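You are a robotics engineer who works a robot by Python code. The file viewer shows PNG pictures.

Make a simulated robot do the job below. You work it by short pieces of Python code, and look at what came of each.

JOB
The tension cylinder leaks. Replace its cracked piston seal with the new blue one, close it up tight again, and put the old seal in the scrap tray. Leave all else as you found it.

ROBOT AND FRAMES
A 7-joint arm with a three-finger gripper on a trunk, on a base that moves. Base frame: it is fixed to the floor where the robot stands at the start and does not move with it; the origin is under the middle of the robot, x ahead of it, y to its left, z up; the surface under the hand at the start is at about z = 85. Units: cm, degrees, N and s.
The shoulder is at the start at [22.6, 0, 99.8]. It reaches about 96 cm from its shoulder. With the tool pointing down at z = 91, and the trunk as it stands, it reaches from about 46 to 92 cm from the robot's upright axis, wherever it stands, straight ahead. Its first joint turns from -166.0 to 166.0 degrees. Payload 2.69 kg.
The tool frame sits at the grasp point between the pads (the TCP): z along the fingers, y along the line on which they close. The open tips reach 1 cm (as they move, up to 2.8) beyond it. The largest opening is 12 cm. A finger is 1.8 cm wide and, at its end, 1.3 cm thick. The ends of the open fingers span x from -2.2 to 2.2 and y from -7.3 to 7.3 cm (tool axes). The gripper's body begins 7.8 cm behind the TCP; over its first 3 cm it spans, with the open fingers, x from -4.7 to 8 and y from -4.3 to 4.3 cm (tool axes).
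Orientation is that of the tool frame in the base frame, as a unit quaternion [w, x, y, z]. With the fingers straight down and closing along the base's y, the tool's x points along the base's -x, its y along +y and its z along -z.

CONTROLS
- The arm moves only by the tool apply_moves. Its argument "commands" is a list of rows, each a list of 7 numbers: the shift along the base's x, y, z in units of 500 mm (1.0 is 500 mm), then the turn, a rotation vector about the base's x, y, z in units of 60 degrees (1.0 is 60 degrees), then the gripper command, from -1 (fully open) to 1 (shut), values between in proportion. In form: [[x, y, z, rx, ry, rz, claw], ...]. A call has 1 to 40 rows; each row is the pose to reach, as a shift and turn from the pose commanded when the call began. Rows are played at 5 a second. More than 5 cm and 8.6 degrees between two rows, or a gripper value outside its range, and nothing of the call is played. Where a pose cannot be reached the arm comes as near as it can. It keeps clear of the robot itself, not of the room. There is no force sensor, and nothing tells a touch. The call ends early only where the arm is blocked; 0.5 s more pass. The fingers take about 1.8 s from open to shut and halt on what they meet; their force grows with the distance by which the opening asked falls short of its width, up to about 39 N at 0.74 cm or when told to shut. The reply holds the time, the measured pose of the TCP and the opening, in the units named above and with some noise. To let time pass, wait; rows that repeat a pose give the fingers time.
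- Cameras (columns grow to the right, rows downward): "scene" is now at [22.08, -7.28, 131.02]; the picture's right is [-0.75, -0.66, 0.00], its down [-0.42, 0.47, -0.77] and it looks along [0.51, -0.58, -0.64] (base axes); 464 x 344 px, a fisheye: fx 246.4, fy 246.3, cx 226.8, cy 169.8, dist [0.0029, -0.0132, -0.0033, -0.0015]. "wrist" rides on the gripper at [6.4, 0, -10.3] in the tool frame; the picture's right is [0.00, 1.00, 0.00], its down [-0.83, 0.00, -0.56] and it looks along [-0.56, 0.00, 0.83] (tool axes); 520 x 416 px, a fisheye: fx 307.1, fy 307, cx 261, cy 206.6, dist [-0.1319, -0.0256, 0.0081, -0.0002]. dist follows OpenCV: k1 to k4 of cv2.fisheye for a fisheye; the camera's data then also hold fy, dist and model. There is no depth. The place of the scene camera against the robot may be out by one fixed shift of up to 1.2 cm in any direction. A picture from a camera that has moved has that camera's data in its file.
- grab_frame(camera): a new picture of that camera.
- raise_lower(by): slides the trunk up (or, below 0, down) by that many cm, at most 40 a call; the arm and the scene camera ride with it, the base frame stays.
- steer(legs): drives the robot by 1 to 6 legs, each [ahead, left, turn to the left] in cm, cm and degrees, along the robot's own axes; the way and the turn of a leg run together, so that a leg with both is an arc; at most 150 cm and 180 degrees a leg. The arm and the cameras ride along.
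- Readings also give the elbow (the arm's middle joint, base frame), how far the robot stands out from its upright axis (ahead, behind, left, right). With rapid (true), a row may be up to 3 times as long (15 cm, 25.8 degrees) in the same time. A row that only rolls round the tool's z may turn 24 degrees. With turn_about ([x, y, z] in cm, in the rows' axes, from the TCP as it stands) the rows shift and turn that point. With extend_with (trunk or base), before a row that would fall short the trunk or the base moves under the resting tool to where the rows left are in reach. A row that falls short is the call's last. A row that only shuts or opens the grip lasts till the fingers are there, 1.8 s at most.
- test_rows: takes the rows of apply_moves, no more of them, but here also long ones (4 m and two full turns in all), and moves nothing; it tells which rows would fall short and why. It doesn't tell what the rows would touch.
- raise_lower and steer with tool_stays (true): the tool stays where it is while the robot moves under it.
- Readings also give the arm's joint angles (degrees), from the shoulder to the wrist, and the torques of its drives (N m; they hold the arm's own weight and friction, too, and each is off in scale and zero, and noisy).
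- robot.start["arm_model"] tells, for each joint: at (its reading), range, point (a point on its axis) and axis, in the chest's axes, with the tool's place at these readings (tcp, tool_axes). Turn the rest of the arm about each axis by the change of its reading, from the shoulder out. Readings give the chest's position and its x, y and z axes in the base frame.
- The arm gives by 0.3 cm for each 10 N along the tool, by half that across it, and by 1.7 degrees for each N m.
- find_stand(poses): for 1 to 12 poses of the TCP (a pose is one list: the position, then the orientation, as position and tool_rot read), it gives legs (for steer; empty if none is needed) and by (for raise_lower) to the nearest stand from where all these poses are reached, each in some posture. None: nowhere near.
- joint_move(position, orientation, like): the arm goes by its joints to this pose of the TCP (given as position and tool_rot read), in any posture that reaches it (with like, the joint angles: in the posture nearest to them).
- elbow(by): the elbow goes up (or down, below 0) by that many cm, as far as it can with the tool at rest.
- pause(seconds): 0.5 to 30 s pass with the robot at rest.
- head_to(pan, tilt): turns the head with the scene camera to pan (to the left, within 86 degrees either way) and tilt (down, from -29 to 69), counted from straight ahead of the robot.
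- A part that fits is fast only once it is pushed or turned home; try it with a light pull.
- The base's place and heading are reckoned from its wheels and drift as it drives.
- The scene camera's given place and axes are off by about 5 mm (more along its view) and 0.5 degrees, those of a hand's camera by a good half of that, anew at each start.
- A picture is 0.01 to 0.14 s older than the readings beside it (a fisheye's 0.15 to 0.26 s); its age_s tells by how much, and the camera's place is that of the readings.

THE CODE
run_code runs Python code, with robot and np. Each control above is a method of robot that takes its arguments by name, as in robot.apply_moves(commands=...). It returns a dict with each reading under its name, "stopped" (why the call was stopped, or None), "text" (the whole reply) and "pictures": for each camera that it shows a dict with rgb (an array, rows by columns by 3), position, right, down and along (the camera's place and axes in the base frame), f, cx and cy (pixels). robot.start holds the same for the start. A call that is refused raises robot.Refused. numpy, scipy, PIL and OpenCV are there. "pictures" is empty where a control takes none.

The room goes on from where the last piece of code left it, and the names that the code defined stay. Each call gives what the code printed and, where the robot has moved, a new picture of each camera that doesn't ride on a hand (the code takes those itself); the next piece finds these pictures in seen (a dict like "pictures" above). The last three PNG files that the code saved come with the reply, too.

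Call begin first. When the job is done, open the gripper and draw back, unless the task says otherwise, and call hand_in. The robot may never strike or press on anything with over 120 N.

Request:
begin()

```text
The code runs in /workdir/runs/start0.
t: 0.0
position: [54.03, -19.22, 103.3]
tool_rot: [0.0, 0.001, 1.0, 0.0]
opening: 12.01
joint angles: [-31.0, 110.6, 59.3, 112.6, 57.7, 107.8, 87.5]
joint torques: [-0.77, 16.66, -9.35, -2.81, 0.07, 0.06, 0.04]
elbow: [52.51, 14.33, 114.17]
trunk travel left (down, up): [-57.5, 3.8]
robot x, y, heading: [-0.15, -0.22, -0.1]
stands out: [61.1, 30.6, 30.6, 30.6]
chest position: [12.55, -0.0, 99.67]
chest axes: [[1.0, 0.0, 0.0], [0.0, 1.0, 0.0], [0.0, 0.0, 1.0]]
head pan, tilt: [-48.3, 39.5]
at 0 s; pictures: scene
```

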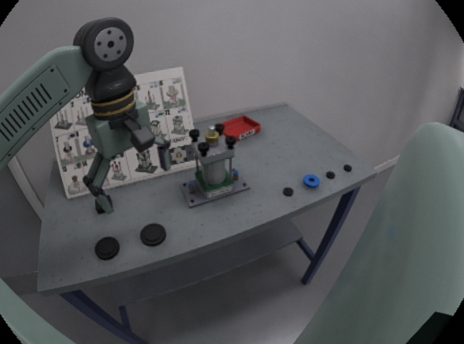

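```python
from PIL import Image
import cv2, json
print(robot.start.keys())
print(robot.start['arm_model'])
def save(p,name,s=2):
    im=Image.fromarray(np.asarray(p['rgb']).astype(np.uint8)); im=im.resize((im.width*s,im.height*s),Image.LANCZOS); im.save(name)
r=robot.grab_frame(camera='scene'); ps=r['pictures']['scene']; save(ps,'s.png',3)
print({k:v for k,v in ps.items() if k!='rgb'})
r=robot.grab_frame(camera='wrist'); pw=r['pictures']['wrist']; save(pw,'w.png',2)
print({k:v for k,v in pw.items() if k!='rgb'})
print({k:v for k,v in r.items() if k!='pictures'})
```

```text
dict_keys(['stopped', 'text', 't', 'position', 'tool_rot', 'opening', 'joint angles', 'joint torques', 'elbow', 'trunk travel left (down, up)', 'robot x, y, heading', 'stands out', 'chest position', 'chest axes', 'head pan, tilt', 'pictures', 'arm_model'])
{'at': [-31.01, 110.57, 59.33, 112.64, 57.74, 107.76, 87.53], 'range': [[-164.0, 164.0], [-66.0, 124.0], [-147.0, 147.0], [2.0, 147.0], [-164.0, 164.0], [-115.0, 115.0], [-172.0, 172.0]], 'point': [[10.0, 0.0, 10.0], [10.0, 0.0, 0.0], [18.67, 5.21, 3.79], [39.91, 14.44, 14.33], [42.44, 3.92, 19.65], [41.42, -19.36, 27.13], [41.41, -19.37, 20.13]], 'axis': [[0.0, 0.0, -1.0], [0.5152, -0.8571, 0.0], [0.8024, 0.4823, 0.3514], [0.5218, -0.2815, -0.8053], [-0.0417, -0.9513, 0.3055], [0.999, -0.0438, -0.0001], [-0.0002, -0.0006, -1.0]], 'slides': [False, False, False, False, False, False, False], 'tcp': [41.41, -19.38, 3.59], 'tool_axes': [[-1.0, 0.0006, 0.0002], [0.0006, 1.0, -0.0006], [-0.0002, -0.0006, -1.0]]}
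{'position': array([ 22.08,  -7.28, 131.02]), 'right': array([-0.7471, -0.6647,  0.    ]), 'down': array([-0.4225,  0.4749, -0.772 ]), 'along': array([ 0.5131, -0.5768, -0.6357]), 'f': 246.4, 'cx': 226.8, 'cy': 169.8, 'fy': 246.3, 'dist': array([ 0.0029, -0.0132, -0.0033, -0.0015]), 'model': 'fisheye', 'age_s': 0.198}
{'position': array([ 47.6 , -19.36, 113.84]), 'right': array([-5.e-03,  1.e+00, -2.e-04]), 'down': array([0.831 , 0.0042, 0.5562]), 'along': array([ 0.5562,  0.0026, -0.831 ]), 'f': 307.1, 'cx': 261.0, 'cy': 206.6, 'fy': 307.0, 'dist': array([-0.1319, -0.0256,  0.0081, -0.0002]), 'model': 'fisheye', 'age_s': 0.181}
{'stopped': None, 'text': 'taken', 'taken': ''}
at 0 s; pictures: s.png, w.png
```

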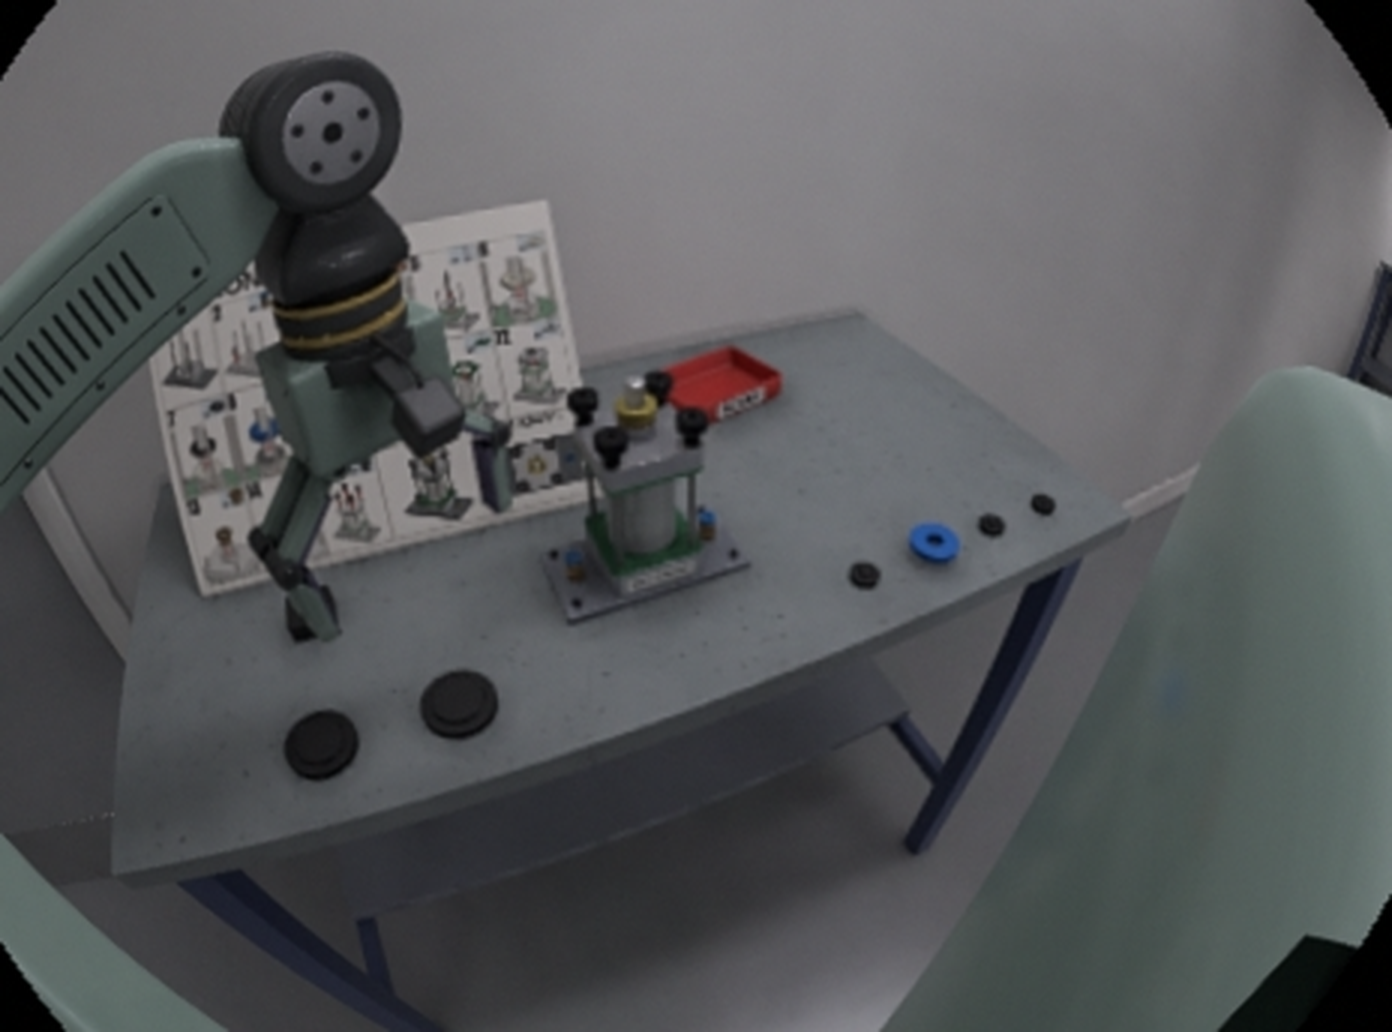

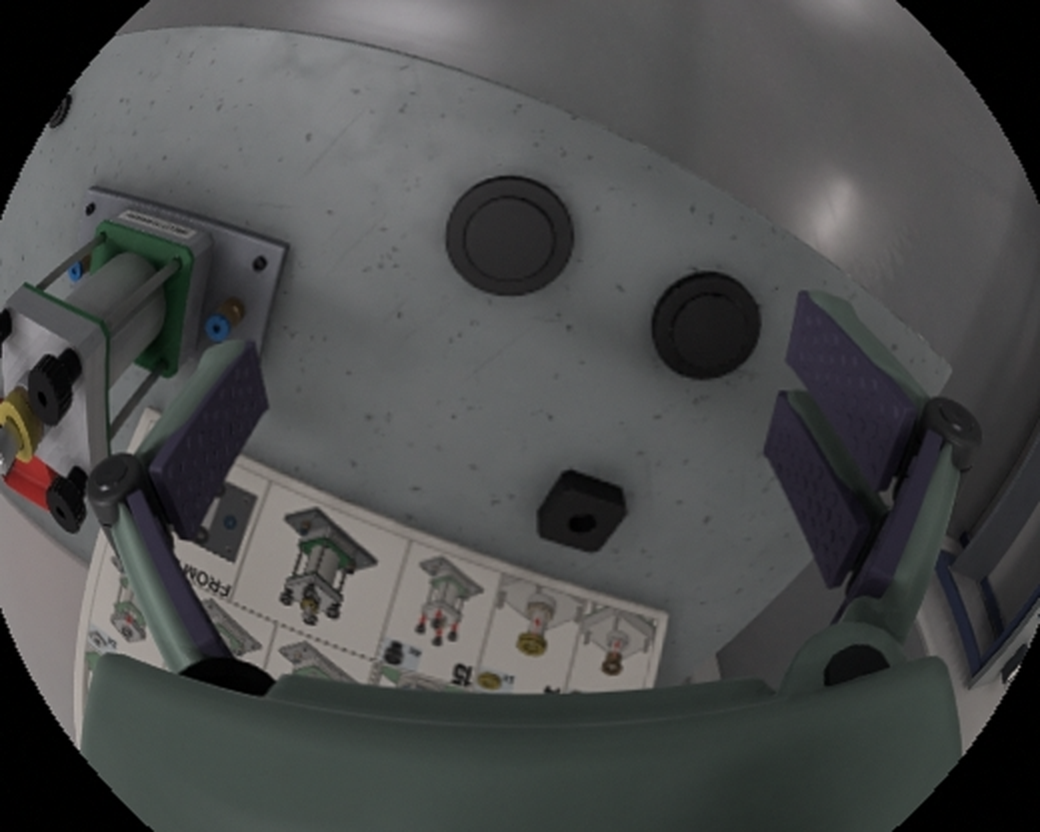

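```python
from scipy.spatial.transform import Rotation as Rot
import time
def K(p): return np.array([[p['f'],0,p['cx']],[0,p.get('fy',p['f']),p['cy']],[0,0,1.]])
def camR(p): return np.stack([p['right'],p['down'],p['along']],1)
def ray(p,u,v):
    x=(u-p['cx'])/p['f']; y=(v-p['cy'])/p['fy']; rd=np.hypot(x,y); k=p['dist']; th=rd
    for _ in range(30):
        f=th*(1+k[0]*th**2+k[1]*th**4+k[2]*th**6+k[3]*th**8)-rd
        df=1+3*k[0]*th**2+5*k[1]*th**4+7*k[2]*th**6+9*k[3]*th**8
        th-=f/df
    d=np.array([np.sin(th)*x/max(rd,1e-9),np.sin(th)*y/max(rd,1e-9),np.cos(th)])
    return camR(p)@d
def proj(p,P):
    P=np.asarray(P,float); c=(P-p['position'])@camR(p)
    r=np.hypot(c[...,0],c[...,1]); th=np.arctan2(r,c[...,2]); k=p['dist']
    rd=th*(1+k[0]*th**2+k[1]*th**4+k[2]*th**6+k[3]*th**8); r=np.maximum(r,1e-9)
    return np.stack([p['cx']+p['f']*rd*c[...,0]/r,p['cy']+p['fy']*rd*c[...,1]/r],-1)
def onz(p,u,v,z):
    d=ray(p,u,v); return p['position']+d*(z-p['position'][2])/d[2]
def tri(obs):
    A=np.zeros((3,3));b=np.zeros(3)
    for p,u,v in obs:
        d=ray(p,u,v);M=np.eye(3)-np.outer(d,d);A+=M;b+=M@p['position']
    X=np.linalg.solve(A,b)
    return X,[np.round(proj(p,X)-[u,v],1) for p,u,v in obs]
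def S(u,s): return (u+.5)/s-.5
np.set_printoptions(precision=2,suppress=True)
for n,(u,v),(a,b) in [('pad1',(460,700),(510,238)),('pad2',(321,741),(707,328)),('plateFL',(570,620),(290,243)),('plateFR',(749,562),(91,187)),('knobFL',(611,440),(46,390)),('knobBL',(583,401),(63,505)),('tablecorner',(112,870),(950,372)),('posterBL',(203,595),(668,613))]:
    print(n,tri([(ps,S(u,3),S(v,3)),(pw,S(a,2),S(b,2))]))
for n,(u,v) in dict(seal=(934,542),p1=(864,574),p2=(991,524),p3=(1042,504),tray=(725,385),tc=(1128,518),tb=(860,315),block=(311,615)).items():
    print(n,onz(ps,S(u,3),S(v,3),85.5))
```

```text
pad1 (array([ 56.31, -20.01,  85.55]), [array([-0.4,  0.1]), array([-0.9, -0.5])])
pad2 (array([61.04, -9.44, 85.43]), [array([-0., -0.]), array([-0.1, -0.1])])
plateFL (array([ 55.9 , -31.32,  85.9 ]), [array([-0.5,  0.4]), array([-1.5,  0.1])])
plateFR (array([ 49.43, -47.07,  85.39]), [array([-0.2,  0.5]), array([-0.8,  0.7])])
knobFL (array([ 55.1 , -36.79, 101.29]), [array([0. , 0.3]), array([-0.3,  0.6])])
knobBL (array([ 60.89, -39.29, 101.26]), [array([ 0. , -0.1]), array([ 0.1, -0.2])])
tablecorner (array([63.27, 12.19, 84.67]), [array([0., 0.]), array([0., 0.])])
posterBL (array([85.36, -7.7 , 85.46]), [array([-0.1, -0.2]), array([ 0.1, -0.5])])
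seal [ 37.6  -61.09  85.5 ]
p1 [ 40.65 -52.75  85.5 ]
p2 [ 34.13 -67.67  85.5 ]
p3 [ 30.82 -74.94  85.5 ]
tray [ 71.02 -70.4   85.5 ]
tc [ 21.5  -80.04  85.5 ]
tb [  69.63 -101.67   85.5 ]
block [ 73.83 -15.45  85.5 ]
at 0 s; pictures: none, as the robot has not moved
```

```python
def q2R(q): return Rot.from_quat([q[1],q[2],q[3],q[0]])
def R2q(R):
    q=R.as_quat(); return [q[3],q[0],q[1],q[2]]
class St: pass
st=St(); st.p=np.array(robot.start['position'],float); st.R=q2R(robot.start['tool_rot']); st.g=-1.; st.last=robot.start
def brief(r):
    return 't %.1f p %s R %s open %.2f j %s tq %s stop %s'%(r['t'],np.array(r['position']),np.round(r['tool_rot'],3).tolist(),r['opening'],np.round(r['joint angles']).astype(int).tolist(),r['joint torques'],r['stopped'])
def sync(r):
    st.last=r; st.p=np.array(r['position'],float); st.R=q2R(r['tool_rot'])
def play(poses,verbose=True,**kw):
    # poses: list of (p,R,g), absolute
    r=None
    for i in range(0,len(poses),40):
        ch=poses[i:i+40]
        rows=[list((p-st.p)/50)+list(np.degrees((R*st.R.inv()).as_rotvec())/60)+[float(g)] for p,R,g in ch]
        r=robot.apply_moves(commands=rows,**kw); st.last=r
        st.p,st.R,st.g=ch[-1]
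        if r['stopped']:
            print('STOPPED',r['text']); sync(r); break
    if verbose: print(brief(r))
    return r
def seg(p0,R0,p1,R1,g,step=4.0,ang=7.5):
    rv=(R1*R0.inv()).as_rotvec()
    n=max(1,int(np.ceil(np.linalg.norm(p1-p0)/step)),int(np.ceil(np.degrees(np.linalg.norm(rv))/ang)))
    return [(p0+(p1-p0)*i/n,Rot.from_rotvec(rv*i/n)*R0,g) for i in range(1,n+1)]
def go(p=None,R=None,g=None,step=4.0,ang=7.5,hold=0,verbose=True,**kw):
    p=st.p.copy() if p is None else np.array(p,float); R=st.R if R is None else R; g=st.g if g is None else g
    return play(seg(st.p,st.R,p,R,g,step,ang)+[(p,R,g)]*hold,verbose,**kw)
r=go(st.p+[0,0,15])
print(r['text'])
robot.head_to(pan=-85,tilt=45); p=robot.grab_frame(camera='scene')['pictures']['scene']; save(p,'s.png',2)
robot.head_to(pan=-30,tilt=30)
```

```text
t 1.2 p [ 53.72 -19.32 115.65] R [-0.001, 0.002, 1.0, 0.0] open 12.01 j [-30, 124, 54, 95, 49, 116, 94] tq [0.03, 15.29, -7.92, -3.19, 0.14, 0.01, 0.01] stop None
t: 1.2
position: [53.72, -19.32, 115.65]
tool_rot: [-0.001, 0.002, 1.0, 0.0]
opening: 12.01
joint angles: [-29.7, 123.6, 54.5, 95.0, 48.8, 115.7, 93.9]
joint torques: [0.03, 15.29, -7.92, -3.19, 0.14, 0.01, 0.01]
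elbow: [49.08, 11.72, 121.35]
out of reach, approached as far as the arm can: row 4 (row 4: joint 2, 6 at its end (1 is at the shoulder); short by 2.7 cm and 0.0 degrees)
joints allow a turn about the tool's z of: [70.0, -260.0]
trunk travel left (down, up): [-57.5, 3.8]
robot x, y, heading: [-0.14, -0.22, -0.1]
stands out: [58.8, 30.6, 30.6, 30.6]
chest position: [12.57, -0.0, 99.63]
chest axes: [[1.0, 0.0, -0.0003], [0.0, 1.0, 0.0], [0.0003, 0.0, 1.0]]
head pan, tilt: [-48.3, 39.5]
at 4 s; pictures: scene, s.png
```

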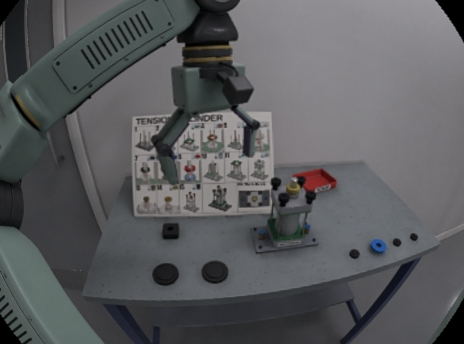

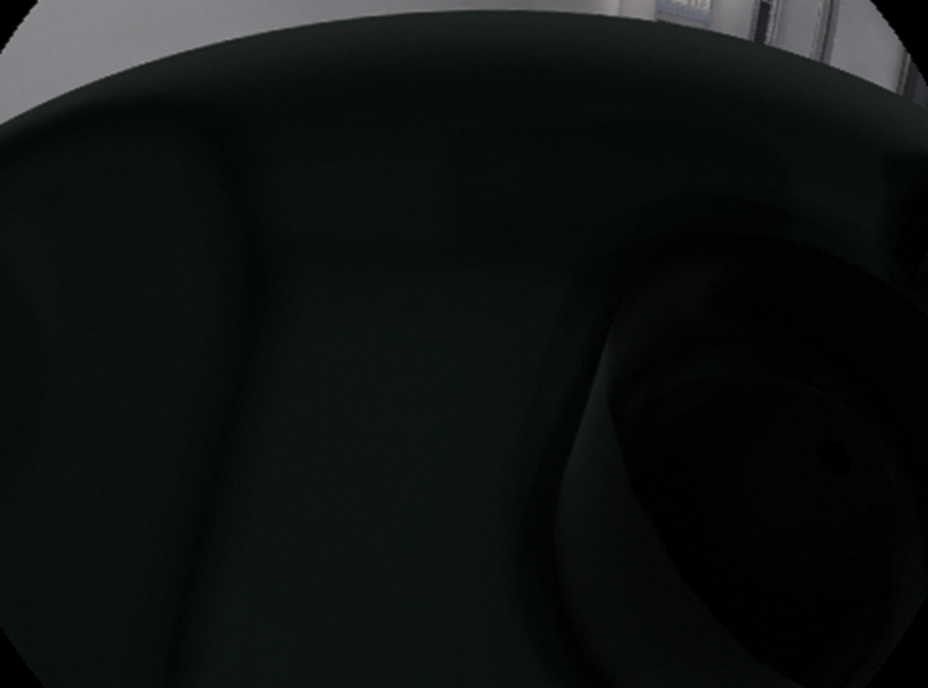

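```python
sync(r)
def play(poses,verbose=True,**kw):
    r=None
    for i in range(0,len(poses),40):
        ch=poses[i:i+40]
        rows=[list((p-st.p)/50)+list(np.degrees((R*st.R.inv()).as_rotvec())/60)+[float(g)] for p,R,g in ch]
        r=robot.apply_moves(commands=rows,**kw); st.last=r
        st.p,st.R,st.g=ch[-1]; st.ok=True
        if r['stopped'] or 'out of reach' in r['text'] or 'blocked' in r['text']:
            print('STOPPED',r['text']); sync(r); st.ok=False; break
    if verbose: print(brief(r))
    return r
r=robot.raise_lower(by=3.8); print(r['text']); sync(r)
r=robot.steer(legs=[[0,0,-24.3],[6,-14,0]]); print(r['text']); sync(r)
r=robot.head_to(pan=0,tilt=40)
```

```text
t: 5.4
position: [53.89, -19.52, 119.41]
tool_rot: [0.0, 0.001, 1.0, -0.004]
opening: 12.01
joint angles: [-30.2, 123.8, 54.4, 95.2, 48.6, 115.1, 94.1]
joint torques: [0.23, 15.87, -8.52, -3.66, -0.09, 0.14, 0.05]
elbow: [49.05, 12.15, 125.06]
trunk travel left (down, up): [-61.3, 0.0]
robot x, y, heading: [-0.15, -0.22, -0.1]
stands out: [58.6, 30.6, 30.6, 30.6]
chest position: [12.6, -0.02, 103.56]
chest axes: [[1.0, 0.0, -0.0002], [0.0, 1.0, 0.0], [0.0002, 0.0, 1.0]]
head pan, tilt: [-30.0, 30.1]
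t: 8.7
position: [40.26, -55.42, 119.39]
tool_rot: [-0.001, 0.215, 0.977, -0.005]
opening: 12.01
joint angles: [-30.2, 123.8, 54.4, 95.2, 48.6, 115.1, 94.1]
joint torques: [-0.47, 14.18, -7.6, -3.73, 0.0, 0.03, 0.0]
elbow: [49.0, -24.74, 125.35]
trunk travel left (down, up): [-61.2, 0.1]
robot x, y, heading: [-0.23, -14.93, -25.1]
stands out: [58.6, 30.6, 30.6, 30.6]
chest position: [11.01, -20.43, 103.55]
chest axes: [[0.9076, -0.4198, -0.0001], [0.4198, 0.9076, 0.0003], [0.0, -0.0003, 1.0]]
head pan, tilt: [-30.0, 30.1]
at 10 s; pictures: scene
```

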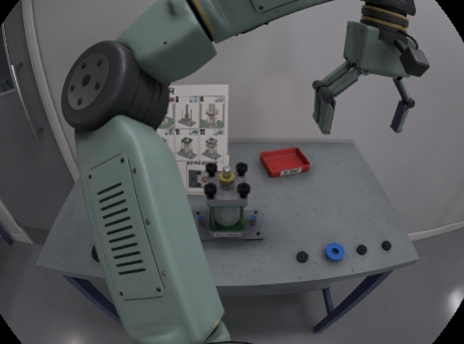

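```python
HD=-24.8
RT=Rot.from_euler('z',HD,degrees=True); OT=np.array([0,-15.,0])
def W(a,b=None,z=None):
    v=np.array(a,float) if b is None else np.array([a,b,z],float)
    return RT.apply(v)+OT
def T(P): return RT.inv().apply(np.asarray(P,float)-OT)
R0=q2R([0,0,1,0])
def Rd(yaw=0,tilt=0,roll=0): return RT*Rot.from_euler('z',yaw,degrees=True)*Rot.from_euler('y',-tilt,degrees=True)*Rot.from_euler('x',roll,degrees=True)*R0
def yawof(R):
    x=-RT.inv().apply(R.apply([1,0,0])); return np.degrees(np.arctan2(x[1],x[0]))
def brief(r):
    R=q2R(r['tool_rot']); z=RT.inv().apply(R.apply([0,0,1]))
    return 't %.1f T%s yaw %.1f zax %s open %.2f j %s tq %s stop %s'%(r['t'],T(r['position']),yawof(R),np.round(z,3).tolist(),r['opening'],np.round(r['joint angles']).astype(int).tolist(),r['joint torques'],r['stopped'])
def cam(name='wrist',wait=0):
    if wait: robot.pause(seconds=wait)
    return robot.grab_frame(camera=name)['pictures'][name]
p2=cam('scene')
X,e=tri([(ps,S(548,3),S(202,3)),(p2,228,84)]); print(T(X),e)
print(T([85.36,-7.7,85.46]),T(st.p))
print(robot.test_rows(commands=[list((W(56,22,110)-st.p)/50)+list(np.degrees((Rd(0,30)*st.R.inv()).as_rotvec())/60)+[-1]])['text'])
```

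```text
[ 89.47  -0.65 111.01] [array([-0.1, -0.2]), array([0.2, 0.2])]
[74.43 42.43 85.46] [ 53.5  -19.81 119.39]
every row is in reach
at 10 s; pictures: scene
```

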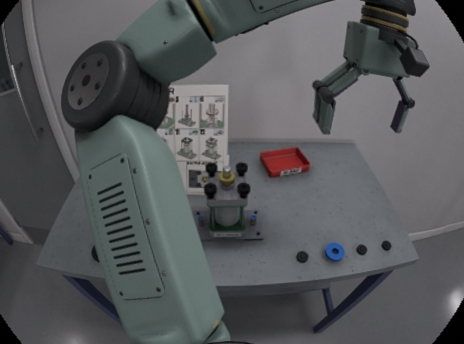

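```python
go(W(60,-10,118),Rd(0,12))
go(W(67,21,114),Rd(0,26))
go(W(69,21,108),Rd(0,28))
pp=cam(wait=0.5)
def rect(p,O,ex,ey,w,h,s):
    # O: top-left corner in T frame; ex,ey unit vectors in T; w,h cm; s px/cm
    xs,ys=np.meshgrid(np.arange(int(w*s))/s,np.arange(int(h*s))/s)
    P=np.array(O)+xs[...,None]*np.array(ex)+ys[...,None]*np.array(ey)
    P=(RT.apply(P.reshape(-1,3))+OT).reshape(P.shape)
    uv=proj(p,P).astype(np.float32)
    return cv2.remap(np.asarray(p['rgb']).astype(np.uint8),uv[...,0],uv[...,1],cv2.INTER_CUBIC)
EY=np.array([-0.507,0,-0.862])
Image.fromarray(rect(pp,[90,43.5,112],[0,-1,0],EY,45,32,30)).save('post.png')
save(pp,'w.png',2)
```

```text
t 11.1 T[ 60.08  -9.88 118.01] yaw -0.2 zax [0.204, -0.0, -0.979] open 12.01 j [-44, 117, 49, 102, 63, 116, 108] tq [-0.13, 17.26, -8.09, -3.37, 0.46, 0.1, 0.04] stop None
t 13.3 T[ 66.91  21.11 114.13] yaw -0.2 zax [0.44, -0.006, -0.898] open 12.01 j [-82, 103, 51, 101, 79, 100, 154] tq [-0.37, 20.2, -9.08, -1.77, 0.59, -0.87, 0.03] stop None
t 14.1 T[ 68.91  20.95 108.1 ] yaw -0.3 zax [0.47, 0.001, -0.882] open 12.01 j [-83, 98, 56, 107, 85, 94, 153] tq [-0.39, 19.56, -10.58, -1.38, 0.5, -0.91, 0.14] stop None
at 15 s; pictures: scene, post.png, w.png
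```

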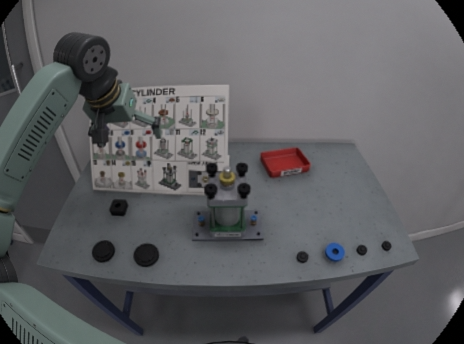

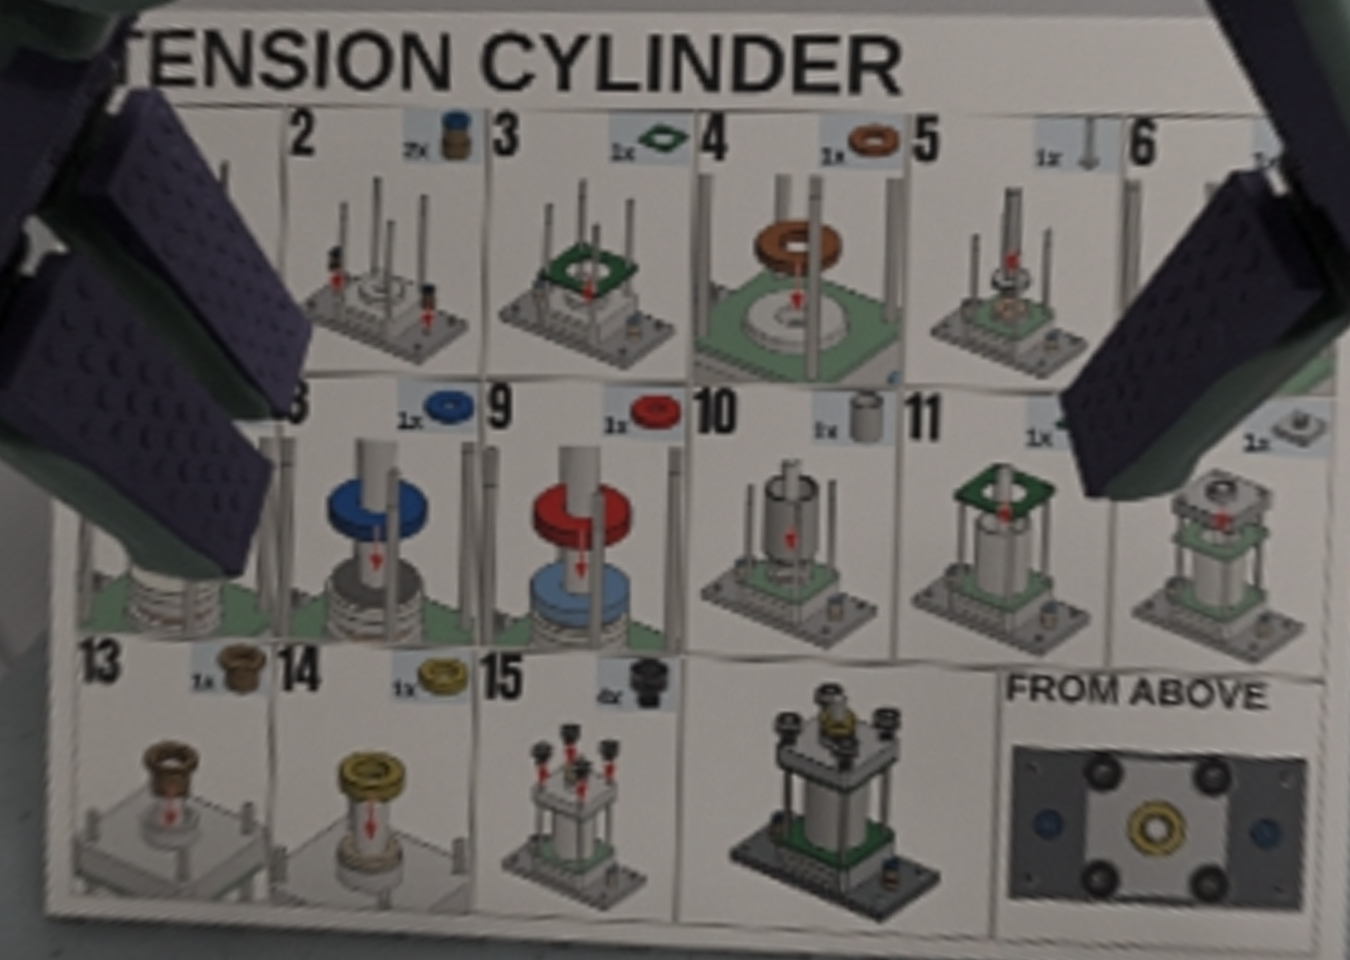

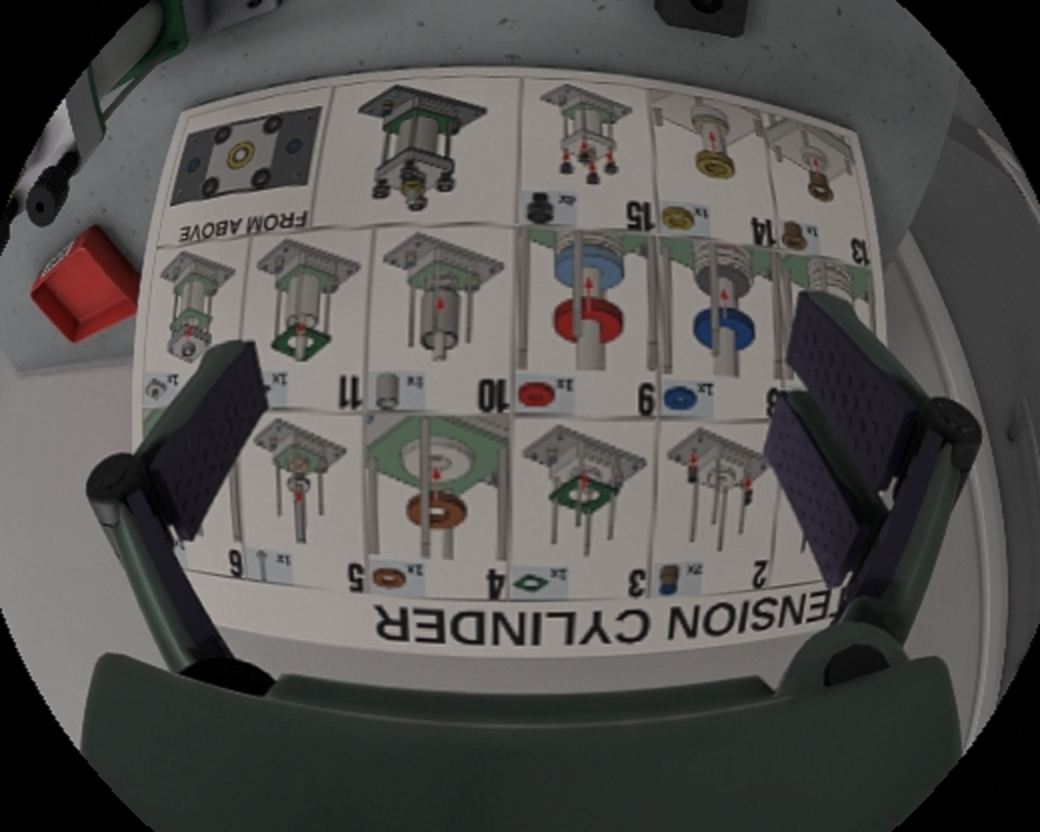

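```python
def enh(im,g=0.7):
    im=im.astype(float); im=im/np.percentile(im,99.5); return (np.clip(im,0,1)**g*255).astype(np.uint8)
go(W(75,33,106),Rd(0,28))
pa=cam(wait=0.5)
Image.fromarray(enh(rect(pa,[90,43.5,112],[0,-1,0],EY,26,32,36))).save('postL.png')
go(W(75,20,112),Rd(0,28))
go(W(79,9,113),Rd(0,26))
pb=cam(wait=0.5)
Image.fromarray(enh(rect(pb,[90,24,112],[0,-1,0],EY,26,32,36))).save('postR.png')
```

```text
t 16.4 T[ 74.98  33.26 105.87] yaw 0.8 zax [0.472, 0.004, -0.881] open 12.01 j [-81, 100, 66, 84, 85, 86, 172] tq [-0.27, 24.65, -11.83, -0.21, 0.27, -1.03, 0.04] stop None
t 18.3 T[ 74.69  20.31 111.97] yaw 0.3 zax [0.472, 0.002, -0.881] open 12.01 j [-76, 108, 62, 93, 81, 90, 156] tq [-0.34, 20.35, -10.52, -2.21, 0.32, -0.92, 0.19] stop None
t 19.6 T[ 78.91   9.11 112.87] yaw 0.3 zax [0.435, 0.003, -0.901] open 12.01 j [-60, 111, 64, 89, 83, 94, 145] tq [-0.59, 20.88, -10.91, -2.13, 0.66, -0.82, 0.17] stop None
at 20 s; pictures: scene, postL.png, postR.png
```

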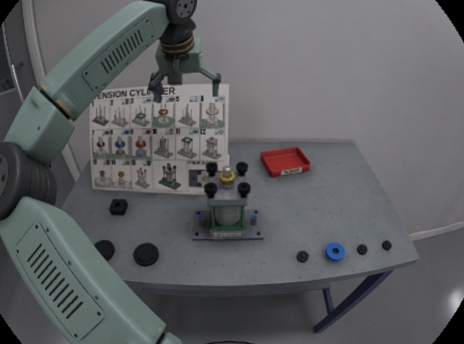

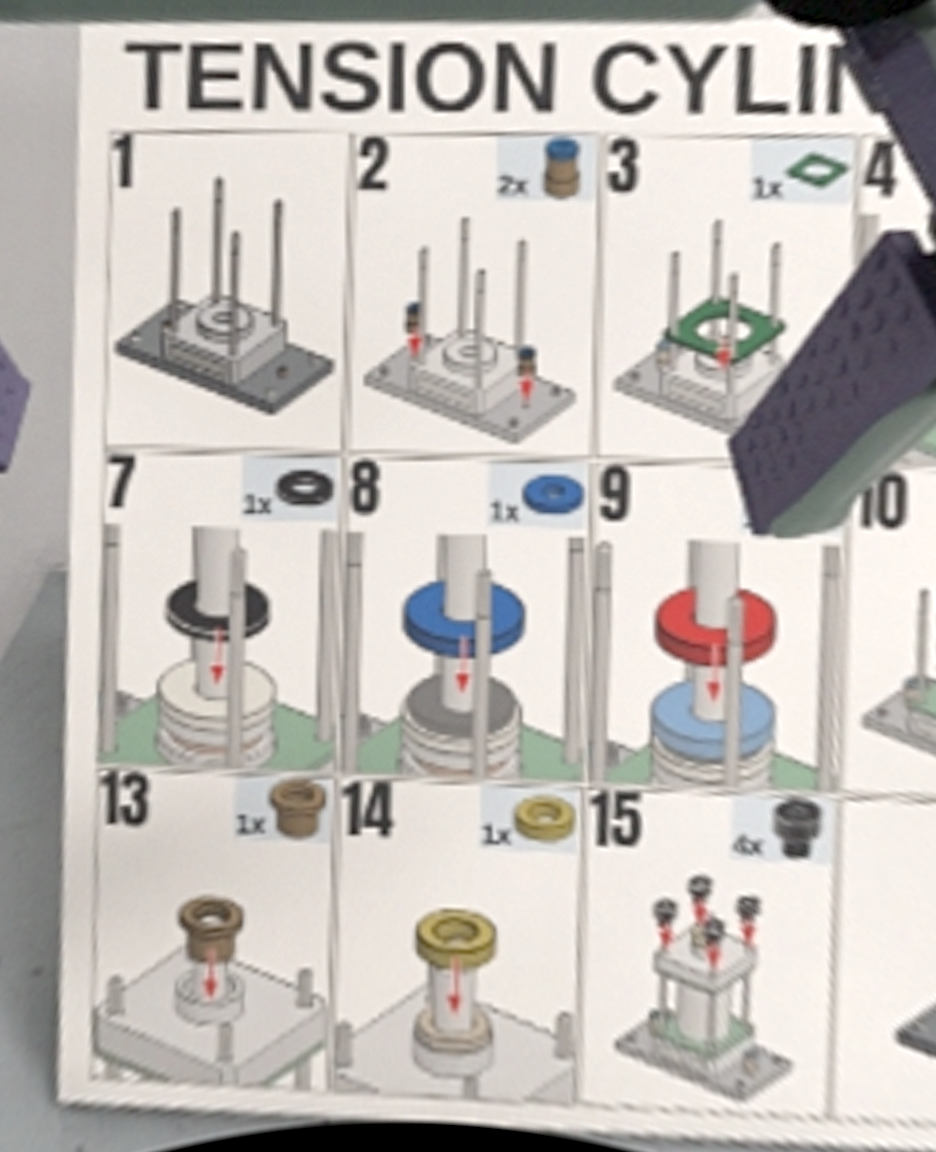

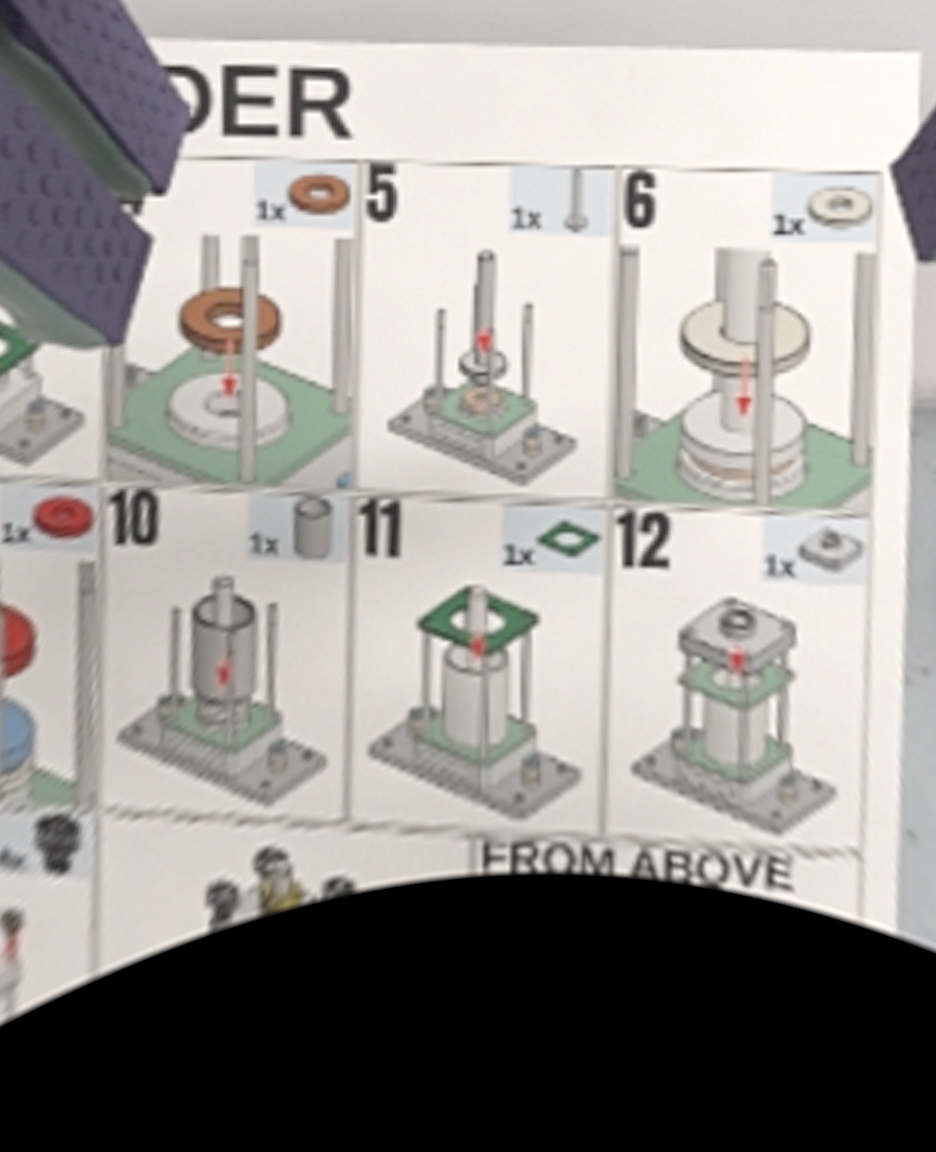

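```python
PICS=[]
def shot(wait=0.5):
    r=robot.pause(seconds=wait) if wait else st.last
    p=dict(robot.grab_frame(camera='wrist')['pictures']['wrist']); p['tp']=np.array(r['position'],float); p['tR']=q2R(r['tool_rot']); p['cp']=st.p.copy(); p['cR']=st.R; p['j']=r['joint angles']; p['open']=r['opening']
    PICS.append(p); p['id']=len(PICS)-1; return p
def show(p,name,s=2,box=None,g=0.75):
    im=np.asarray(p['rgb']).astype(np.uint8)
    if box: im=im[box[1]:box[3],box[0]:box[2]]
    im=cv2.resize(enh(im,g),None,fx=s,fy=s,interpolation=cv2.INTER_CUBIC); Image.fromarray(im).save(name)
go(W(66,4,115),Rd(0,10))
go(W(58,0,112),Rd(0,0))
a=shot(); show(a,'a.png',2.5)
go(W(52,0,108),Rd(0,15))
b=shot(); show(b,'b.png',2.5)
go(W(52,0,111),Rd(0,0))
go(W(52,-28,108),Rd(0,0))
go(W(52,-30,97),Rd(0,0))
c=shot(); show(c,'c.png',2.5)
```

```text
t 21.3 T[ 66.11   4.01 115.02] yaw -0.0 zax [0.175, 0.004, -0.985] open 12.01 j [-63, 116, 57, 97, 65, 108, 133] tq [0.24, 17.63, -8.97, -3.12, 0.25, -0.11, 0.06] stop None
t 22.2 T[ 57.86   0.03 112.11] yaw -0.0 zax [0.005, 0.007, -1.0] open 12.01 j [-64, 116, 55, 108, 52, 111, 121] tq [-0.08, 14.96, -8.24, -3.07, 0.0, 0.25, 0.11] stop None
t 23.5 T[ 51.99   0.12 108.08] yaw 0.2 zax [0.267, 0.006, -0.964] open 12.01 j [-77, 110, 44, 132, 58, 101, 112] tq [-0.81, 12.93, -7.49, -4.23, 0.62, -0.22, 0.08] stop None
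t 24.9 T[ 52.22   0.05 111.07] yaw 0.1 zax [0.004, 0.001, -1.0] open 12.01 j [-71, 115, 49, 118, 47, 109, 116] tq [-0.58, 13.25, -7.54, -3.81, 0.05, -0.04, -0.11] stop None
t 27.0 T[ 51.87 -28.04 108.02] yaw 0.2 zax [0.006, 0.001, -1.0] open 12.01 j [-18, 117, 66, 106, 57, 104, 83] tq [-0.66, 15.92, -9.36, -3.43, 0.14, -0.05, 0.19] stop None
t 28.1 T[ 52.21 -30.22  97.02] yaw 0.1 zax [0.006, 0.001, -1.0] open 12.01 j [-16, 110, 76, 113, 66, 94, 79] tq [0.84, 17.27, -10.28, -2.81, -0.17, 0.23, 0.08] stop None
at 29 s; pictures: scene, a.png, b.png, c.png
```

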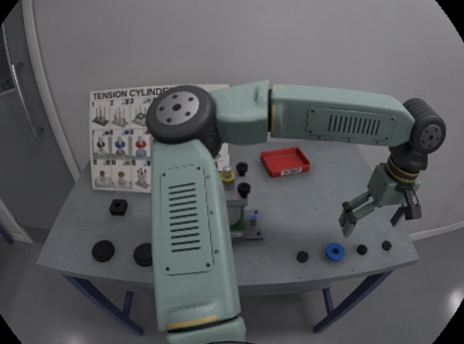

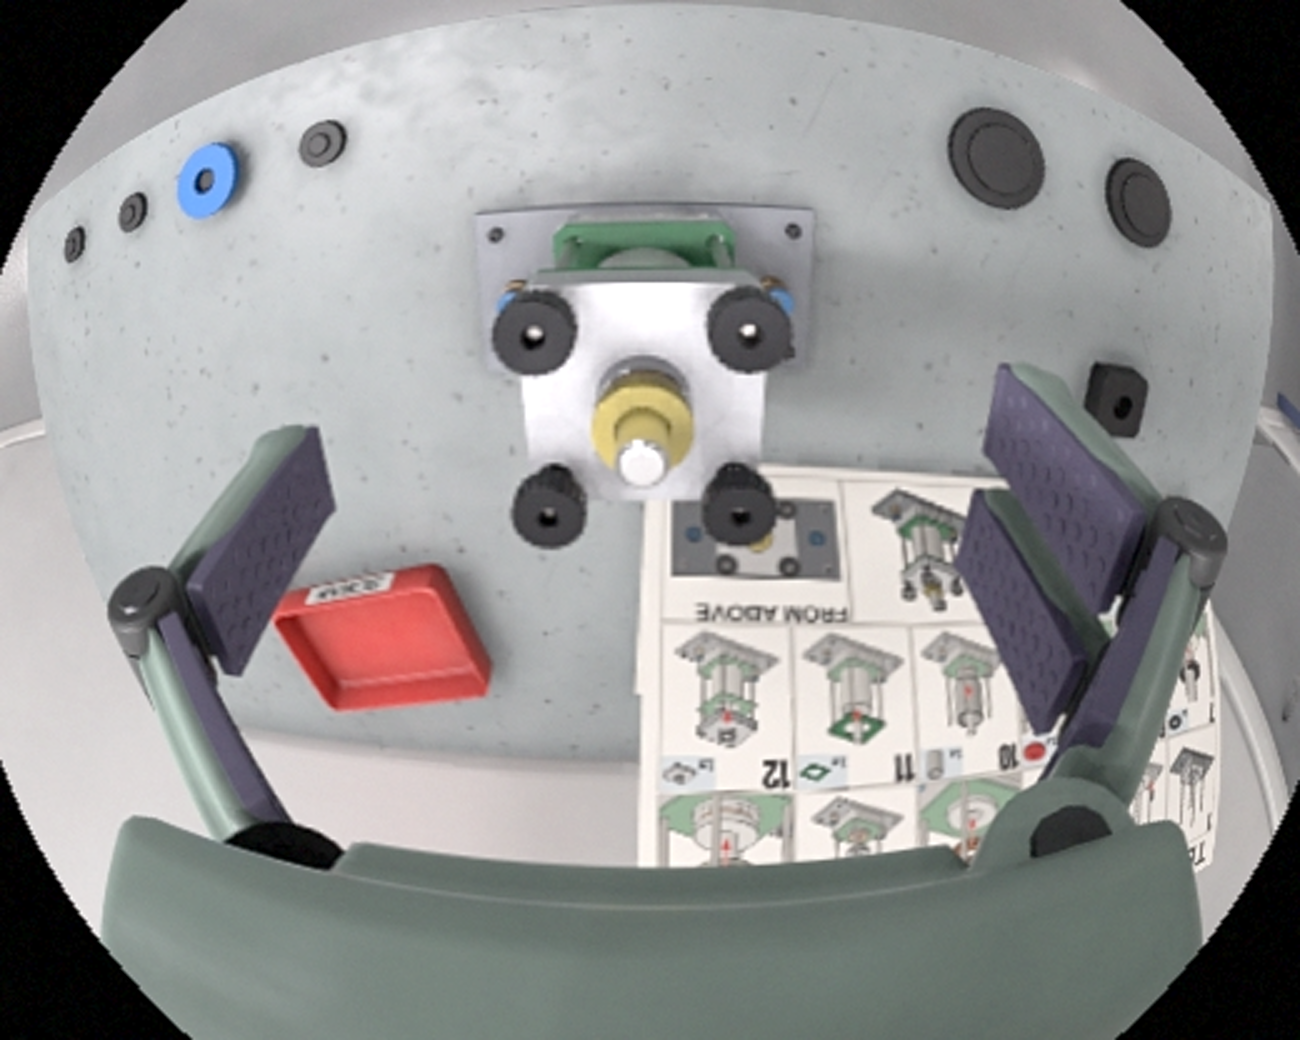

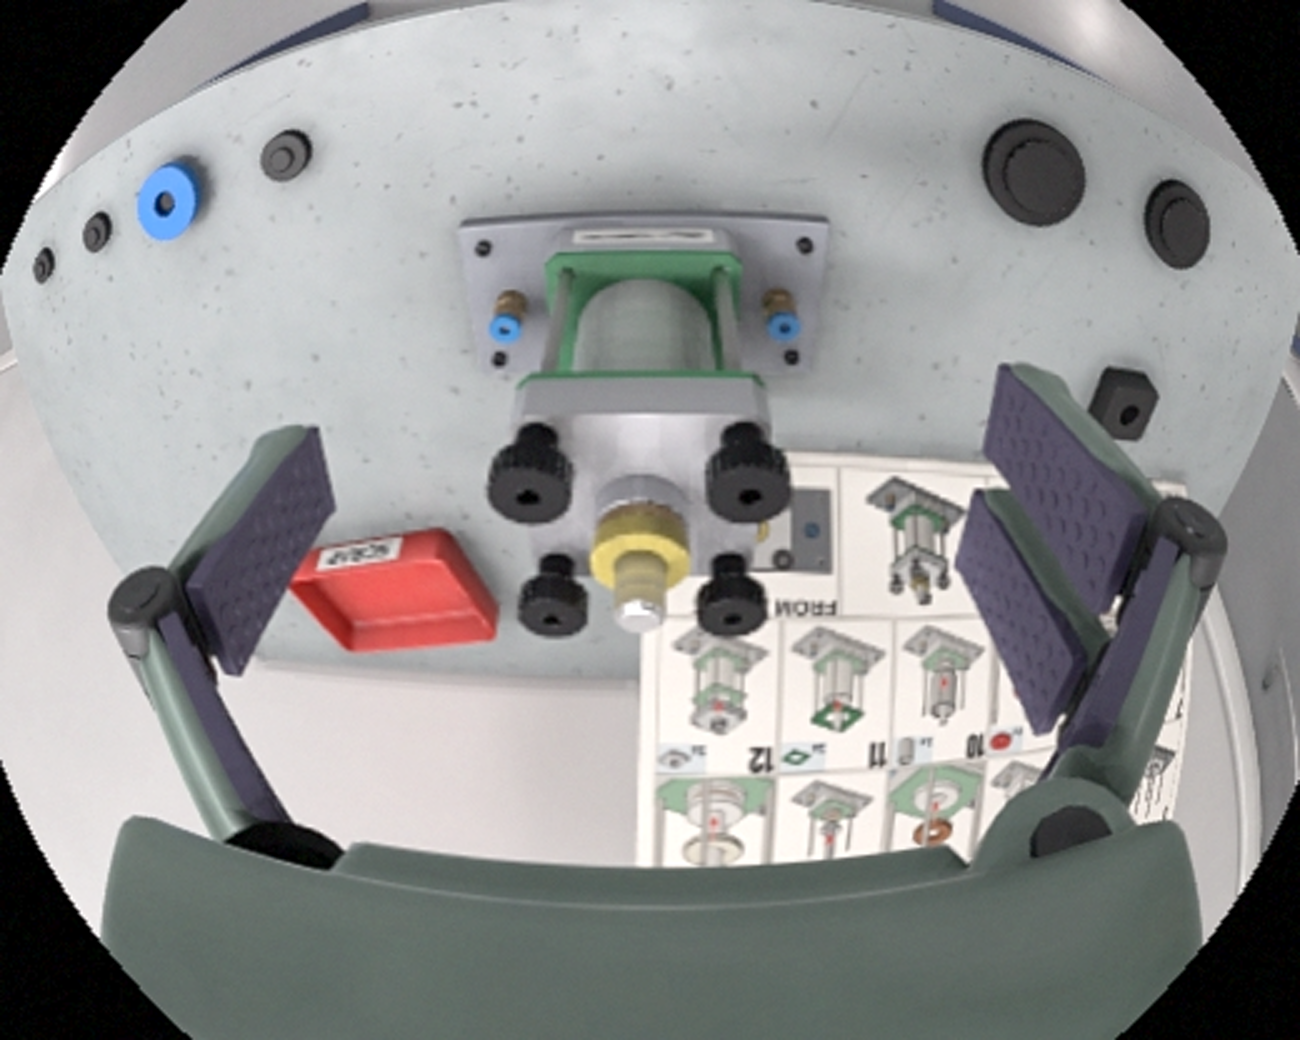

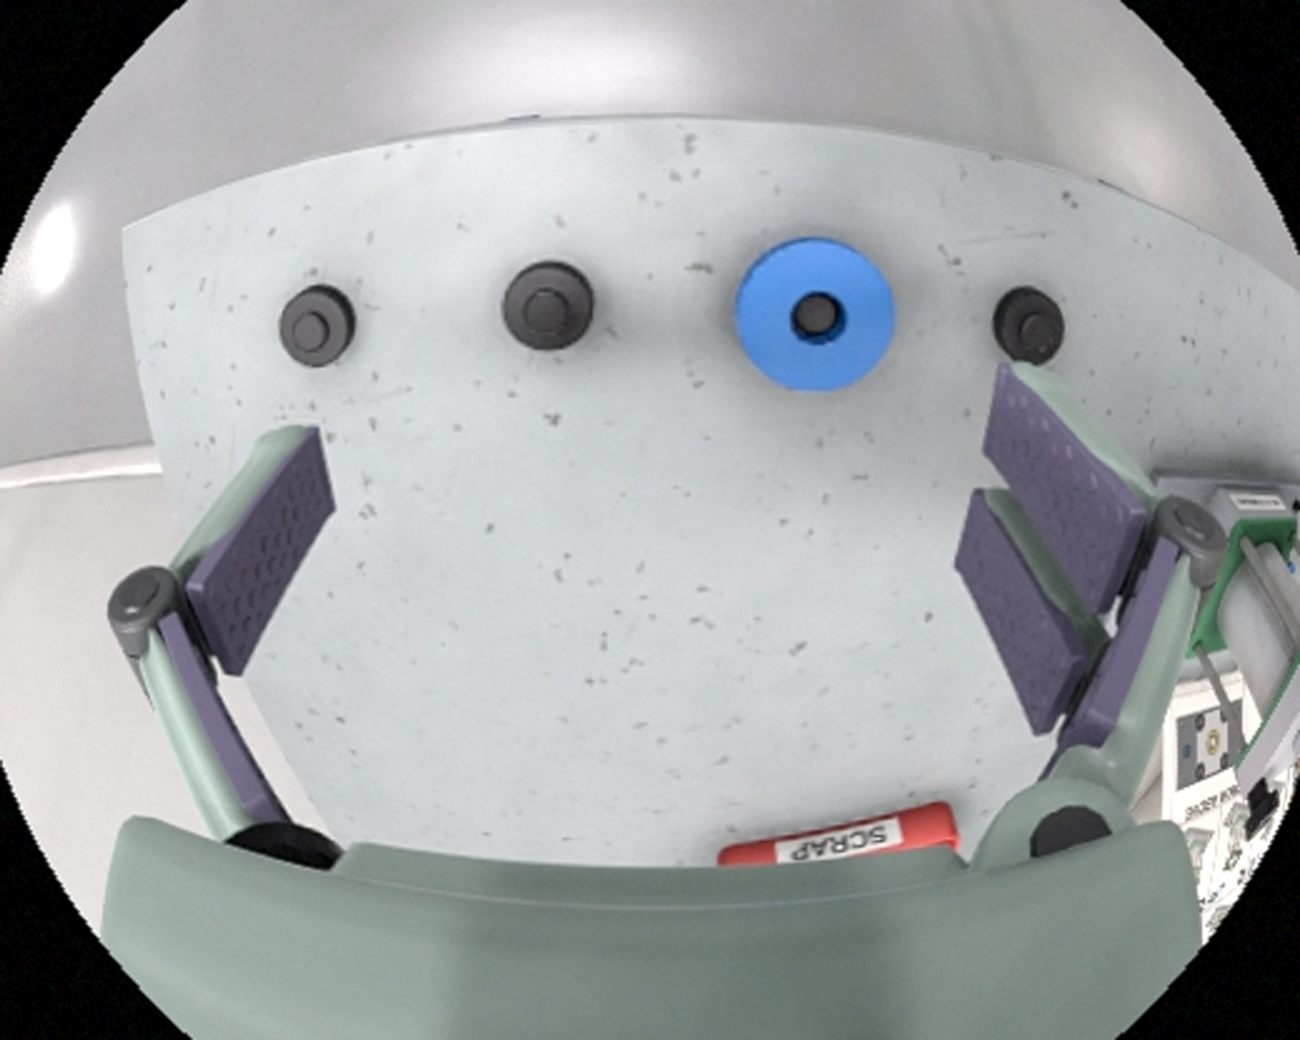

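```python
P=[];Q=[]
for i in range(8):
    r=robot.pause(seconds=0.5); P.append(T(r['position'])); Q.append(np.degrees((q2R(r['tool_rot'])*st.R.inv()).as_rotvec()))
print(np.array(P)-T(st.p)); print(np.array(Q))
def goy(p,yaw,g=None,step=4.0,ang=7.5,hold=0,verbose=True):
    # tool-down move with unwrapped yaw (tracked in st.yaw)
    y0=yawof(st.R); y0+=360*np.round((st.yaw-y0)/360)
    p=st.p.copy() if p is None else np.array(p,float); g=st.g if g is None else g
    d=np.linalg.norm(p-st.p)
    n=max(1,int(np.ceil(d/step)),int(np.ceil(abs(yaw-y0)/ang)))
    dR=(Rd(y0).inv()*st.R).as_rotvec(); n=max(n,int(np.ceil(np.degrees(np.linalg.norm(dR))/3)))
    poses=[(st.p+(p-st.p)*i/n,Rd(y0+(yaw-y0)*i/n)*Rot.from_rotvec(dR*(1-i/n)),g) for i in range(1,n+1)]+[(p,Rd(yaw),g)]*hold
    k=max(1,int(150/max(abs(yaw-y0)/n,1e-6))); r=None
    for i in range(0,len(poses),k):
        r=play(poses[i:i+k],verbose=False)
        if not st.ok: break
    st.yaw=yaw if st.ok else yawof(st.R)+360*np.round((y0+(yaw-y0)/2-yawof(st.R))/360)
    if verbose: print(brief(r))
    return r
st.yaw=0
goy(W(54,-27,100),0); shot()
for y in [45,90,135,180,225]:
    goy(W(55,-27,100),y); shot()
goy(W(55,-27,111),180); shot()
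for y in [180,135,90,45,0,-40]:
    c=np.array([62,0,111.])-3*np.array([np.cos(np.radians(y)),np.sin(np.radians(y)),0])
    goy(W(c),y); shot()
def montage(ps,name,cols=3,s=1):
    ims=[cv2.resize(enh(np.asarray(p['rgb'])),None,fx=s,fy=s) for p in ps]
    while len(ims)%cols: ims.append(ims[0]*0)
    Image.fromarray(np.vstack([np.hstack(ims[i:i+cols]) for i in range(0,len(ims),cols)])).save(name)
montage(PICS[3:9],'a.png'); montage(PICS[10:16],'b.png')
```

```text
[[ 0.21 -0.24  0.06]
 [ 0.21 -0.24  0.06]
 [ 0.21 -0.24  0.06]
 [ 0.21 -0.24  0.06]
 [ 0.21 -0.24  0.06]
 [ 0.21 -0.24  0.06]
 [ 0.21 -0.24  0.06]
 [ 0.21 -0.24  0.06]]
[[ 0.06 -0.25  0.09]
 [ 0.06 -0.25  0.09]
 [ 0.06 -0.25  0.09]
 [ 0.06 -0.25  0.09]
 [ 0.06 -0.25  0.09]
 [ 0.06 -0.25  0.09]
 [ 0.06 -0.25  0.09]
 [ 0.06 -0.25  0.09]]
t 33.5 T[ 53.93 -27.12 100.04] yaw 0.1 zax [0.004, 0.001, -1.0] open 12.01 j [-21, 111, 72, 112, 64, 98, 84] tq [0.64, 17.88, -9.77, -2.9, -0.09, 0.14, -0.03] stop None
t 35.6 T[ 55.01 -26.89 100.  ] yaw 45.4 zax [-0.0, 0.007, -1.0] open 12.01 j [-22, 112, 73, 111, 64, 97, 41] tq [0.08, 17.92, -9.93, -2.73, -0.09, 0.13, 0.13] stop None
t 37.6 T[ 54.97 -26.98  99.99] yaw 90.3 zax [-0.005, 0.003, -1.0] open 12.01 j [-22, 112, 74, 111, 63, 97, -4] tq [-0.77, 17.9, -9.72, -2.44, -0.17, -0.16, 0.04] stop None
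t 39.6 T[ 54.97 -26.9   99.95] yaw 135.4 zax [-0.006, 0.001, -1.0] open 12.01 j [-22, 112, 74, 111, 63, 96, -49] tq [-0.25, 17.17, -9.81, -3.21, 0.1, -0.11, 0.03] stop None
t 41.8 T[ 54.99 -26.88  99.99] yaw 180.0 zax [-0.004, -0.001, -1.0] open 12.01 j [-22, 113, 74, 111, 63, 96, -93] tq [0.39, 17.49, -10.26, -2.67, -0.05, -0.14, 0.15] stop None
t 43.9 T[ 55.16 -26.9  100.08] yaw -135.1 zax [0.0, -0.007, -1.0] open 12.01 j [-22, 113, 74, 111, 63, 95, -138] tq [0.0, 17.31, -10.19, -3.35, 0.09, 0.03, 0.15] stop None
t 46.0 T[ 54.94 -27.02 110.79] yaw -179.8 zax [-0.003, -0.003, -1.0] open 12.01 j [-17, 114, 62, 98, 60, 112, -94] tq [0.01, 19.0, -9.46, -2.52, 0.08, -0.09, 0.0] stop None
t 48.5 T[ 65.12  -0.03 111.14] yaw -179.9 zax [-0.001, -0.004, -1.0] open 12.01 j [-54, 112, 61, 97, 62, 114, -54] tq [-0.26, 19.1, -9.35, -2.63, 0.11, -0.01, 0.05] stop None
t 50.5 T[ 64.07  -1.99 111.04] yaw 134.9 zax [-0.002, 0.002, -1.0] open 12.01 j [-53, 113, 61, 99, 61, 113, -13] tq [-0.14, 17.5, -9.58, -2.66, -0.01, 0.05, -0.01] stop None
t 52.8 T[ 62.13  -2.86 111.05] yaw 90.1 zax [0.001, 0.002, -1.0] open 12.01 j [-54, 113, 59, 103, 58, 112, 29] tq [0.17, 17.11, -9.23, -2.83, -0.11, 0.09, 0.14] stop None
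t 54.9 T[ 59.85  -1.98 111.02] yaw 44.7 zax [0.005, 0.003, -1.0] open 12.01 j [-58, 113, 57, 107, 56, 112, 73] tq [0.29, 17.69, -8.87, -3.32, -0.14, 0.21, -0.02] stop None
t 56.9 T[ 59.07   0.13 110.93] yaw -0.3 zax [0.007, -0.003, -1.0] open 12.01 j [-61, 112, 55, 108, 56, 113, 120] tq [-0.03, 17.13, -8.38, -3.29, 0.05, 0.24, -0.06] stop None
t 59.1 T[ 59.78   2.03 111.01] yaw -40.1 zax [0.002, 0.002, -1.0] open 12.01 j [-61, 109, 54, 107, 58, 116, 161] tq [-0.23, 18.1, -8.79, -2.52, 0.19, 0.05, -0.03] stop None
at 60 s; pictures: scene, a.png, b.png
```

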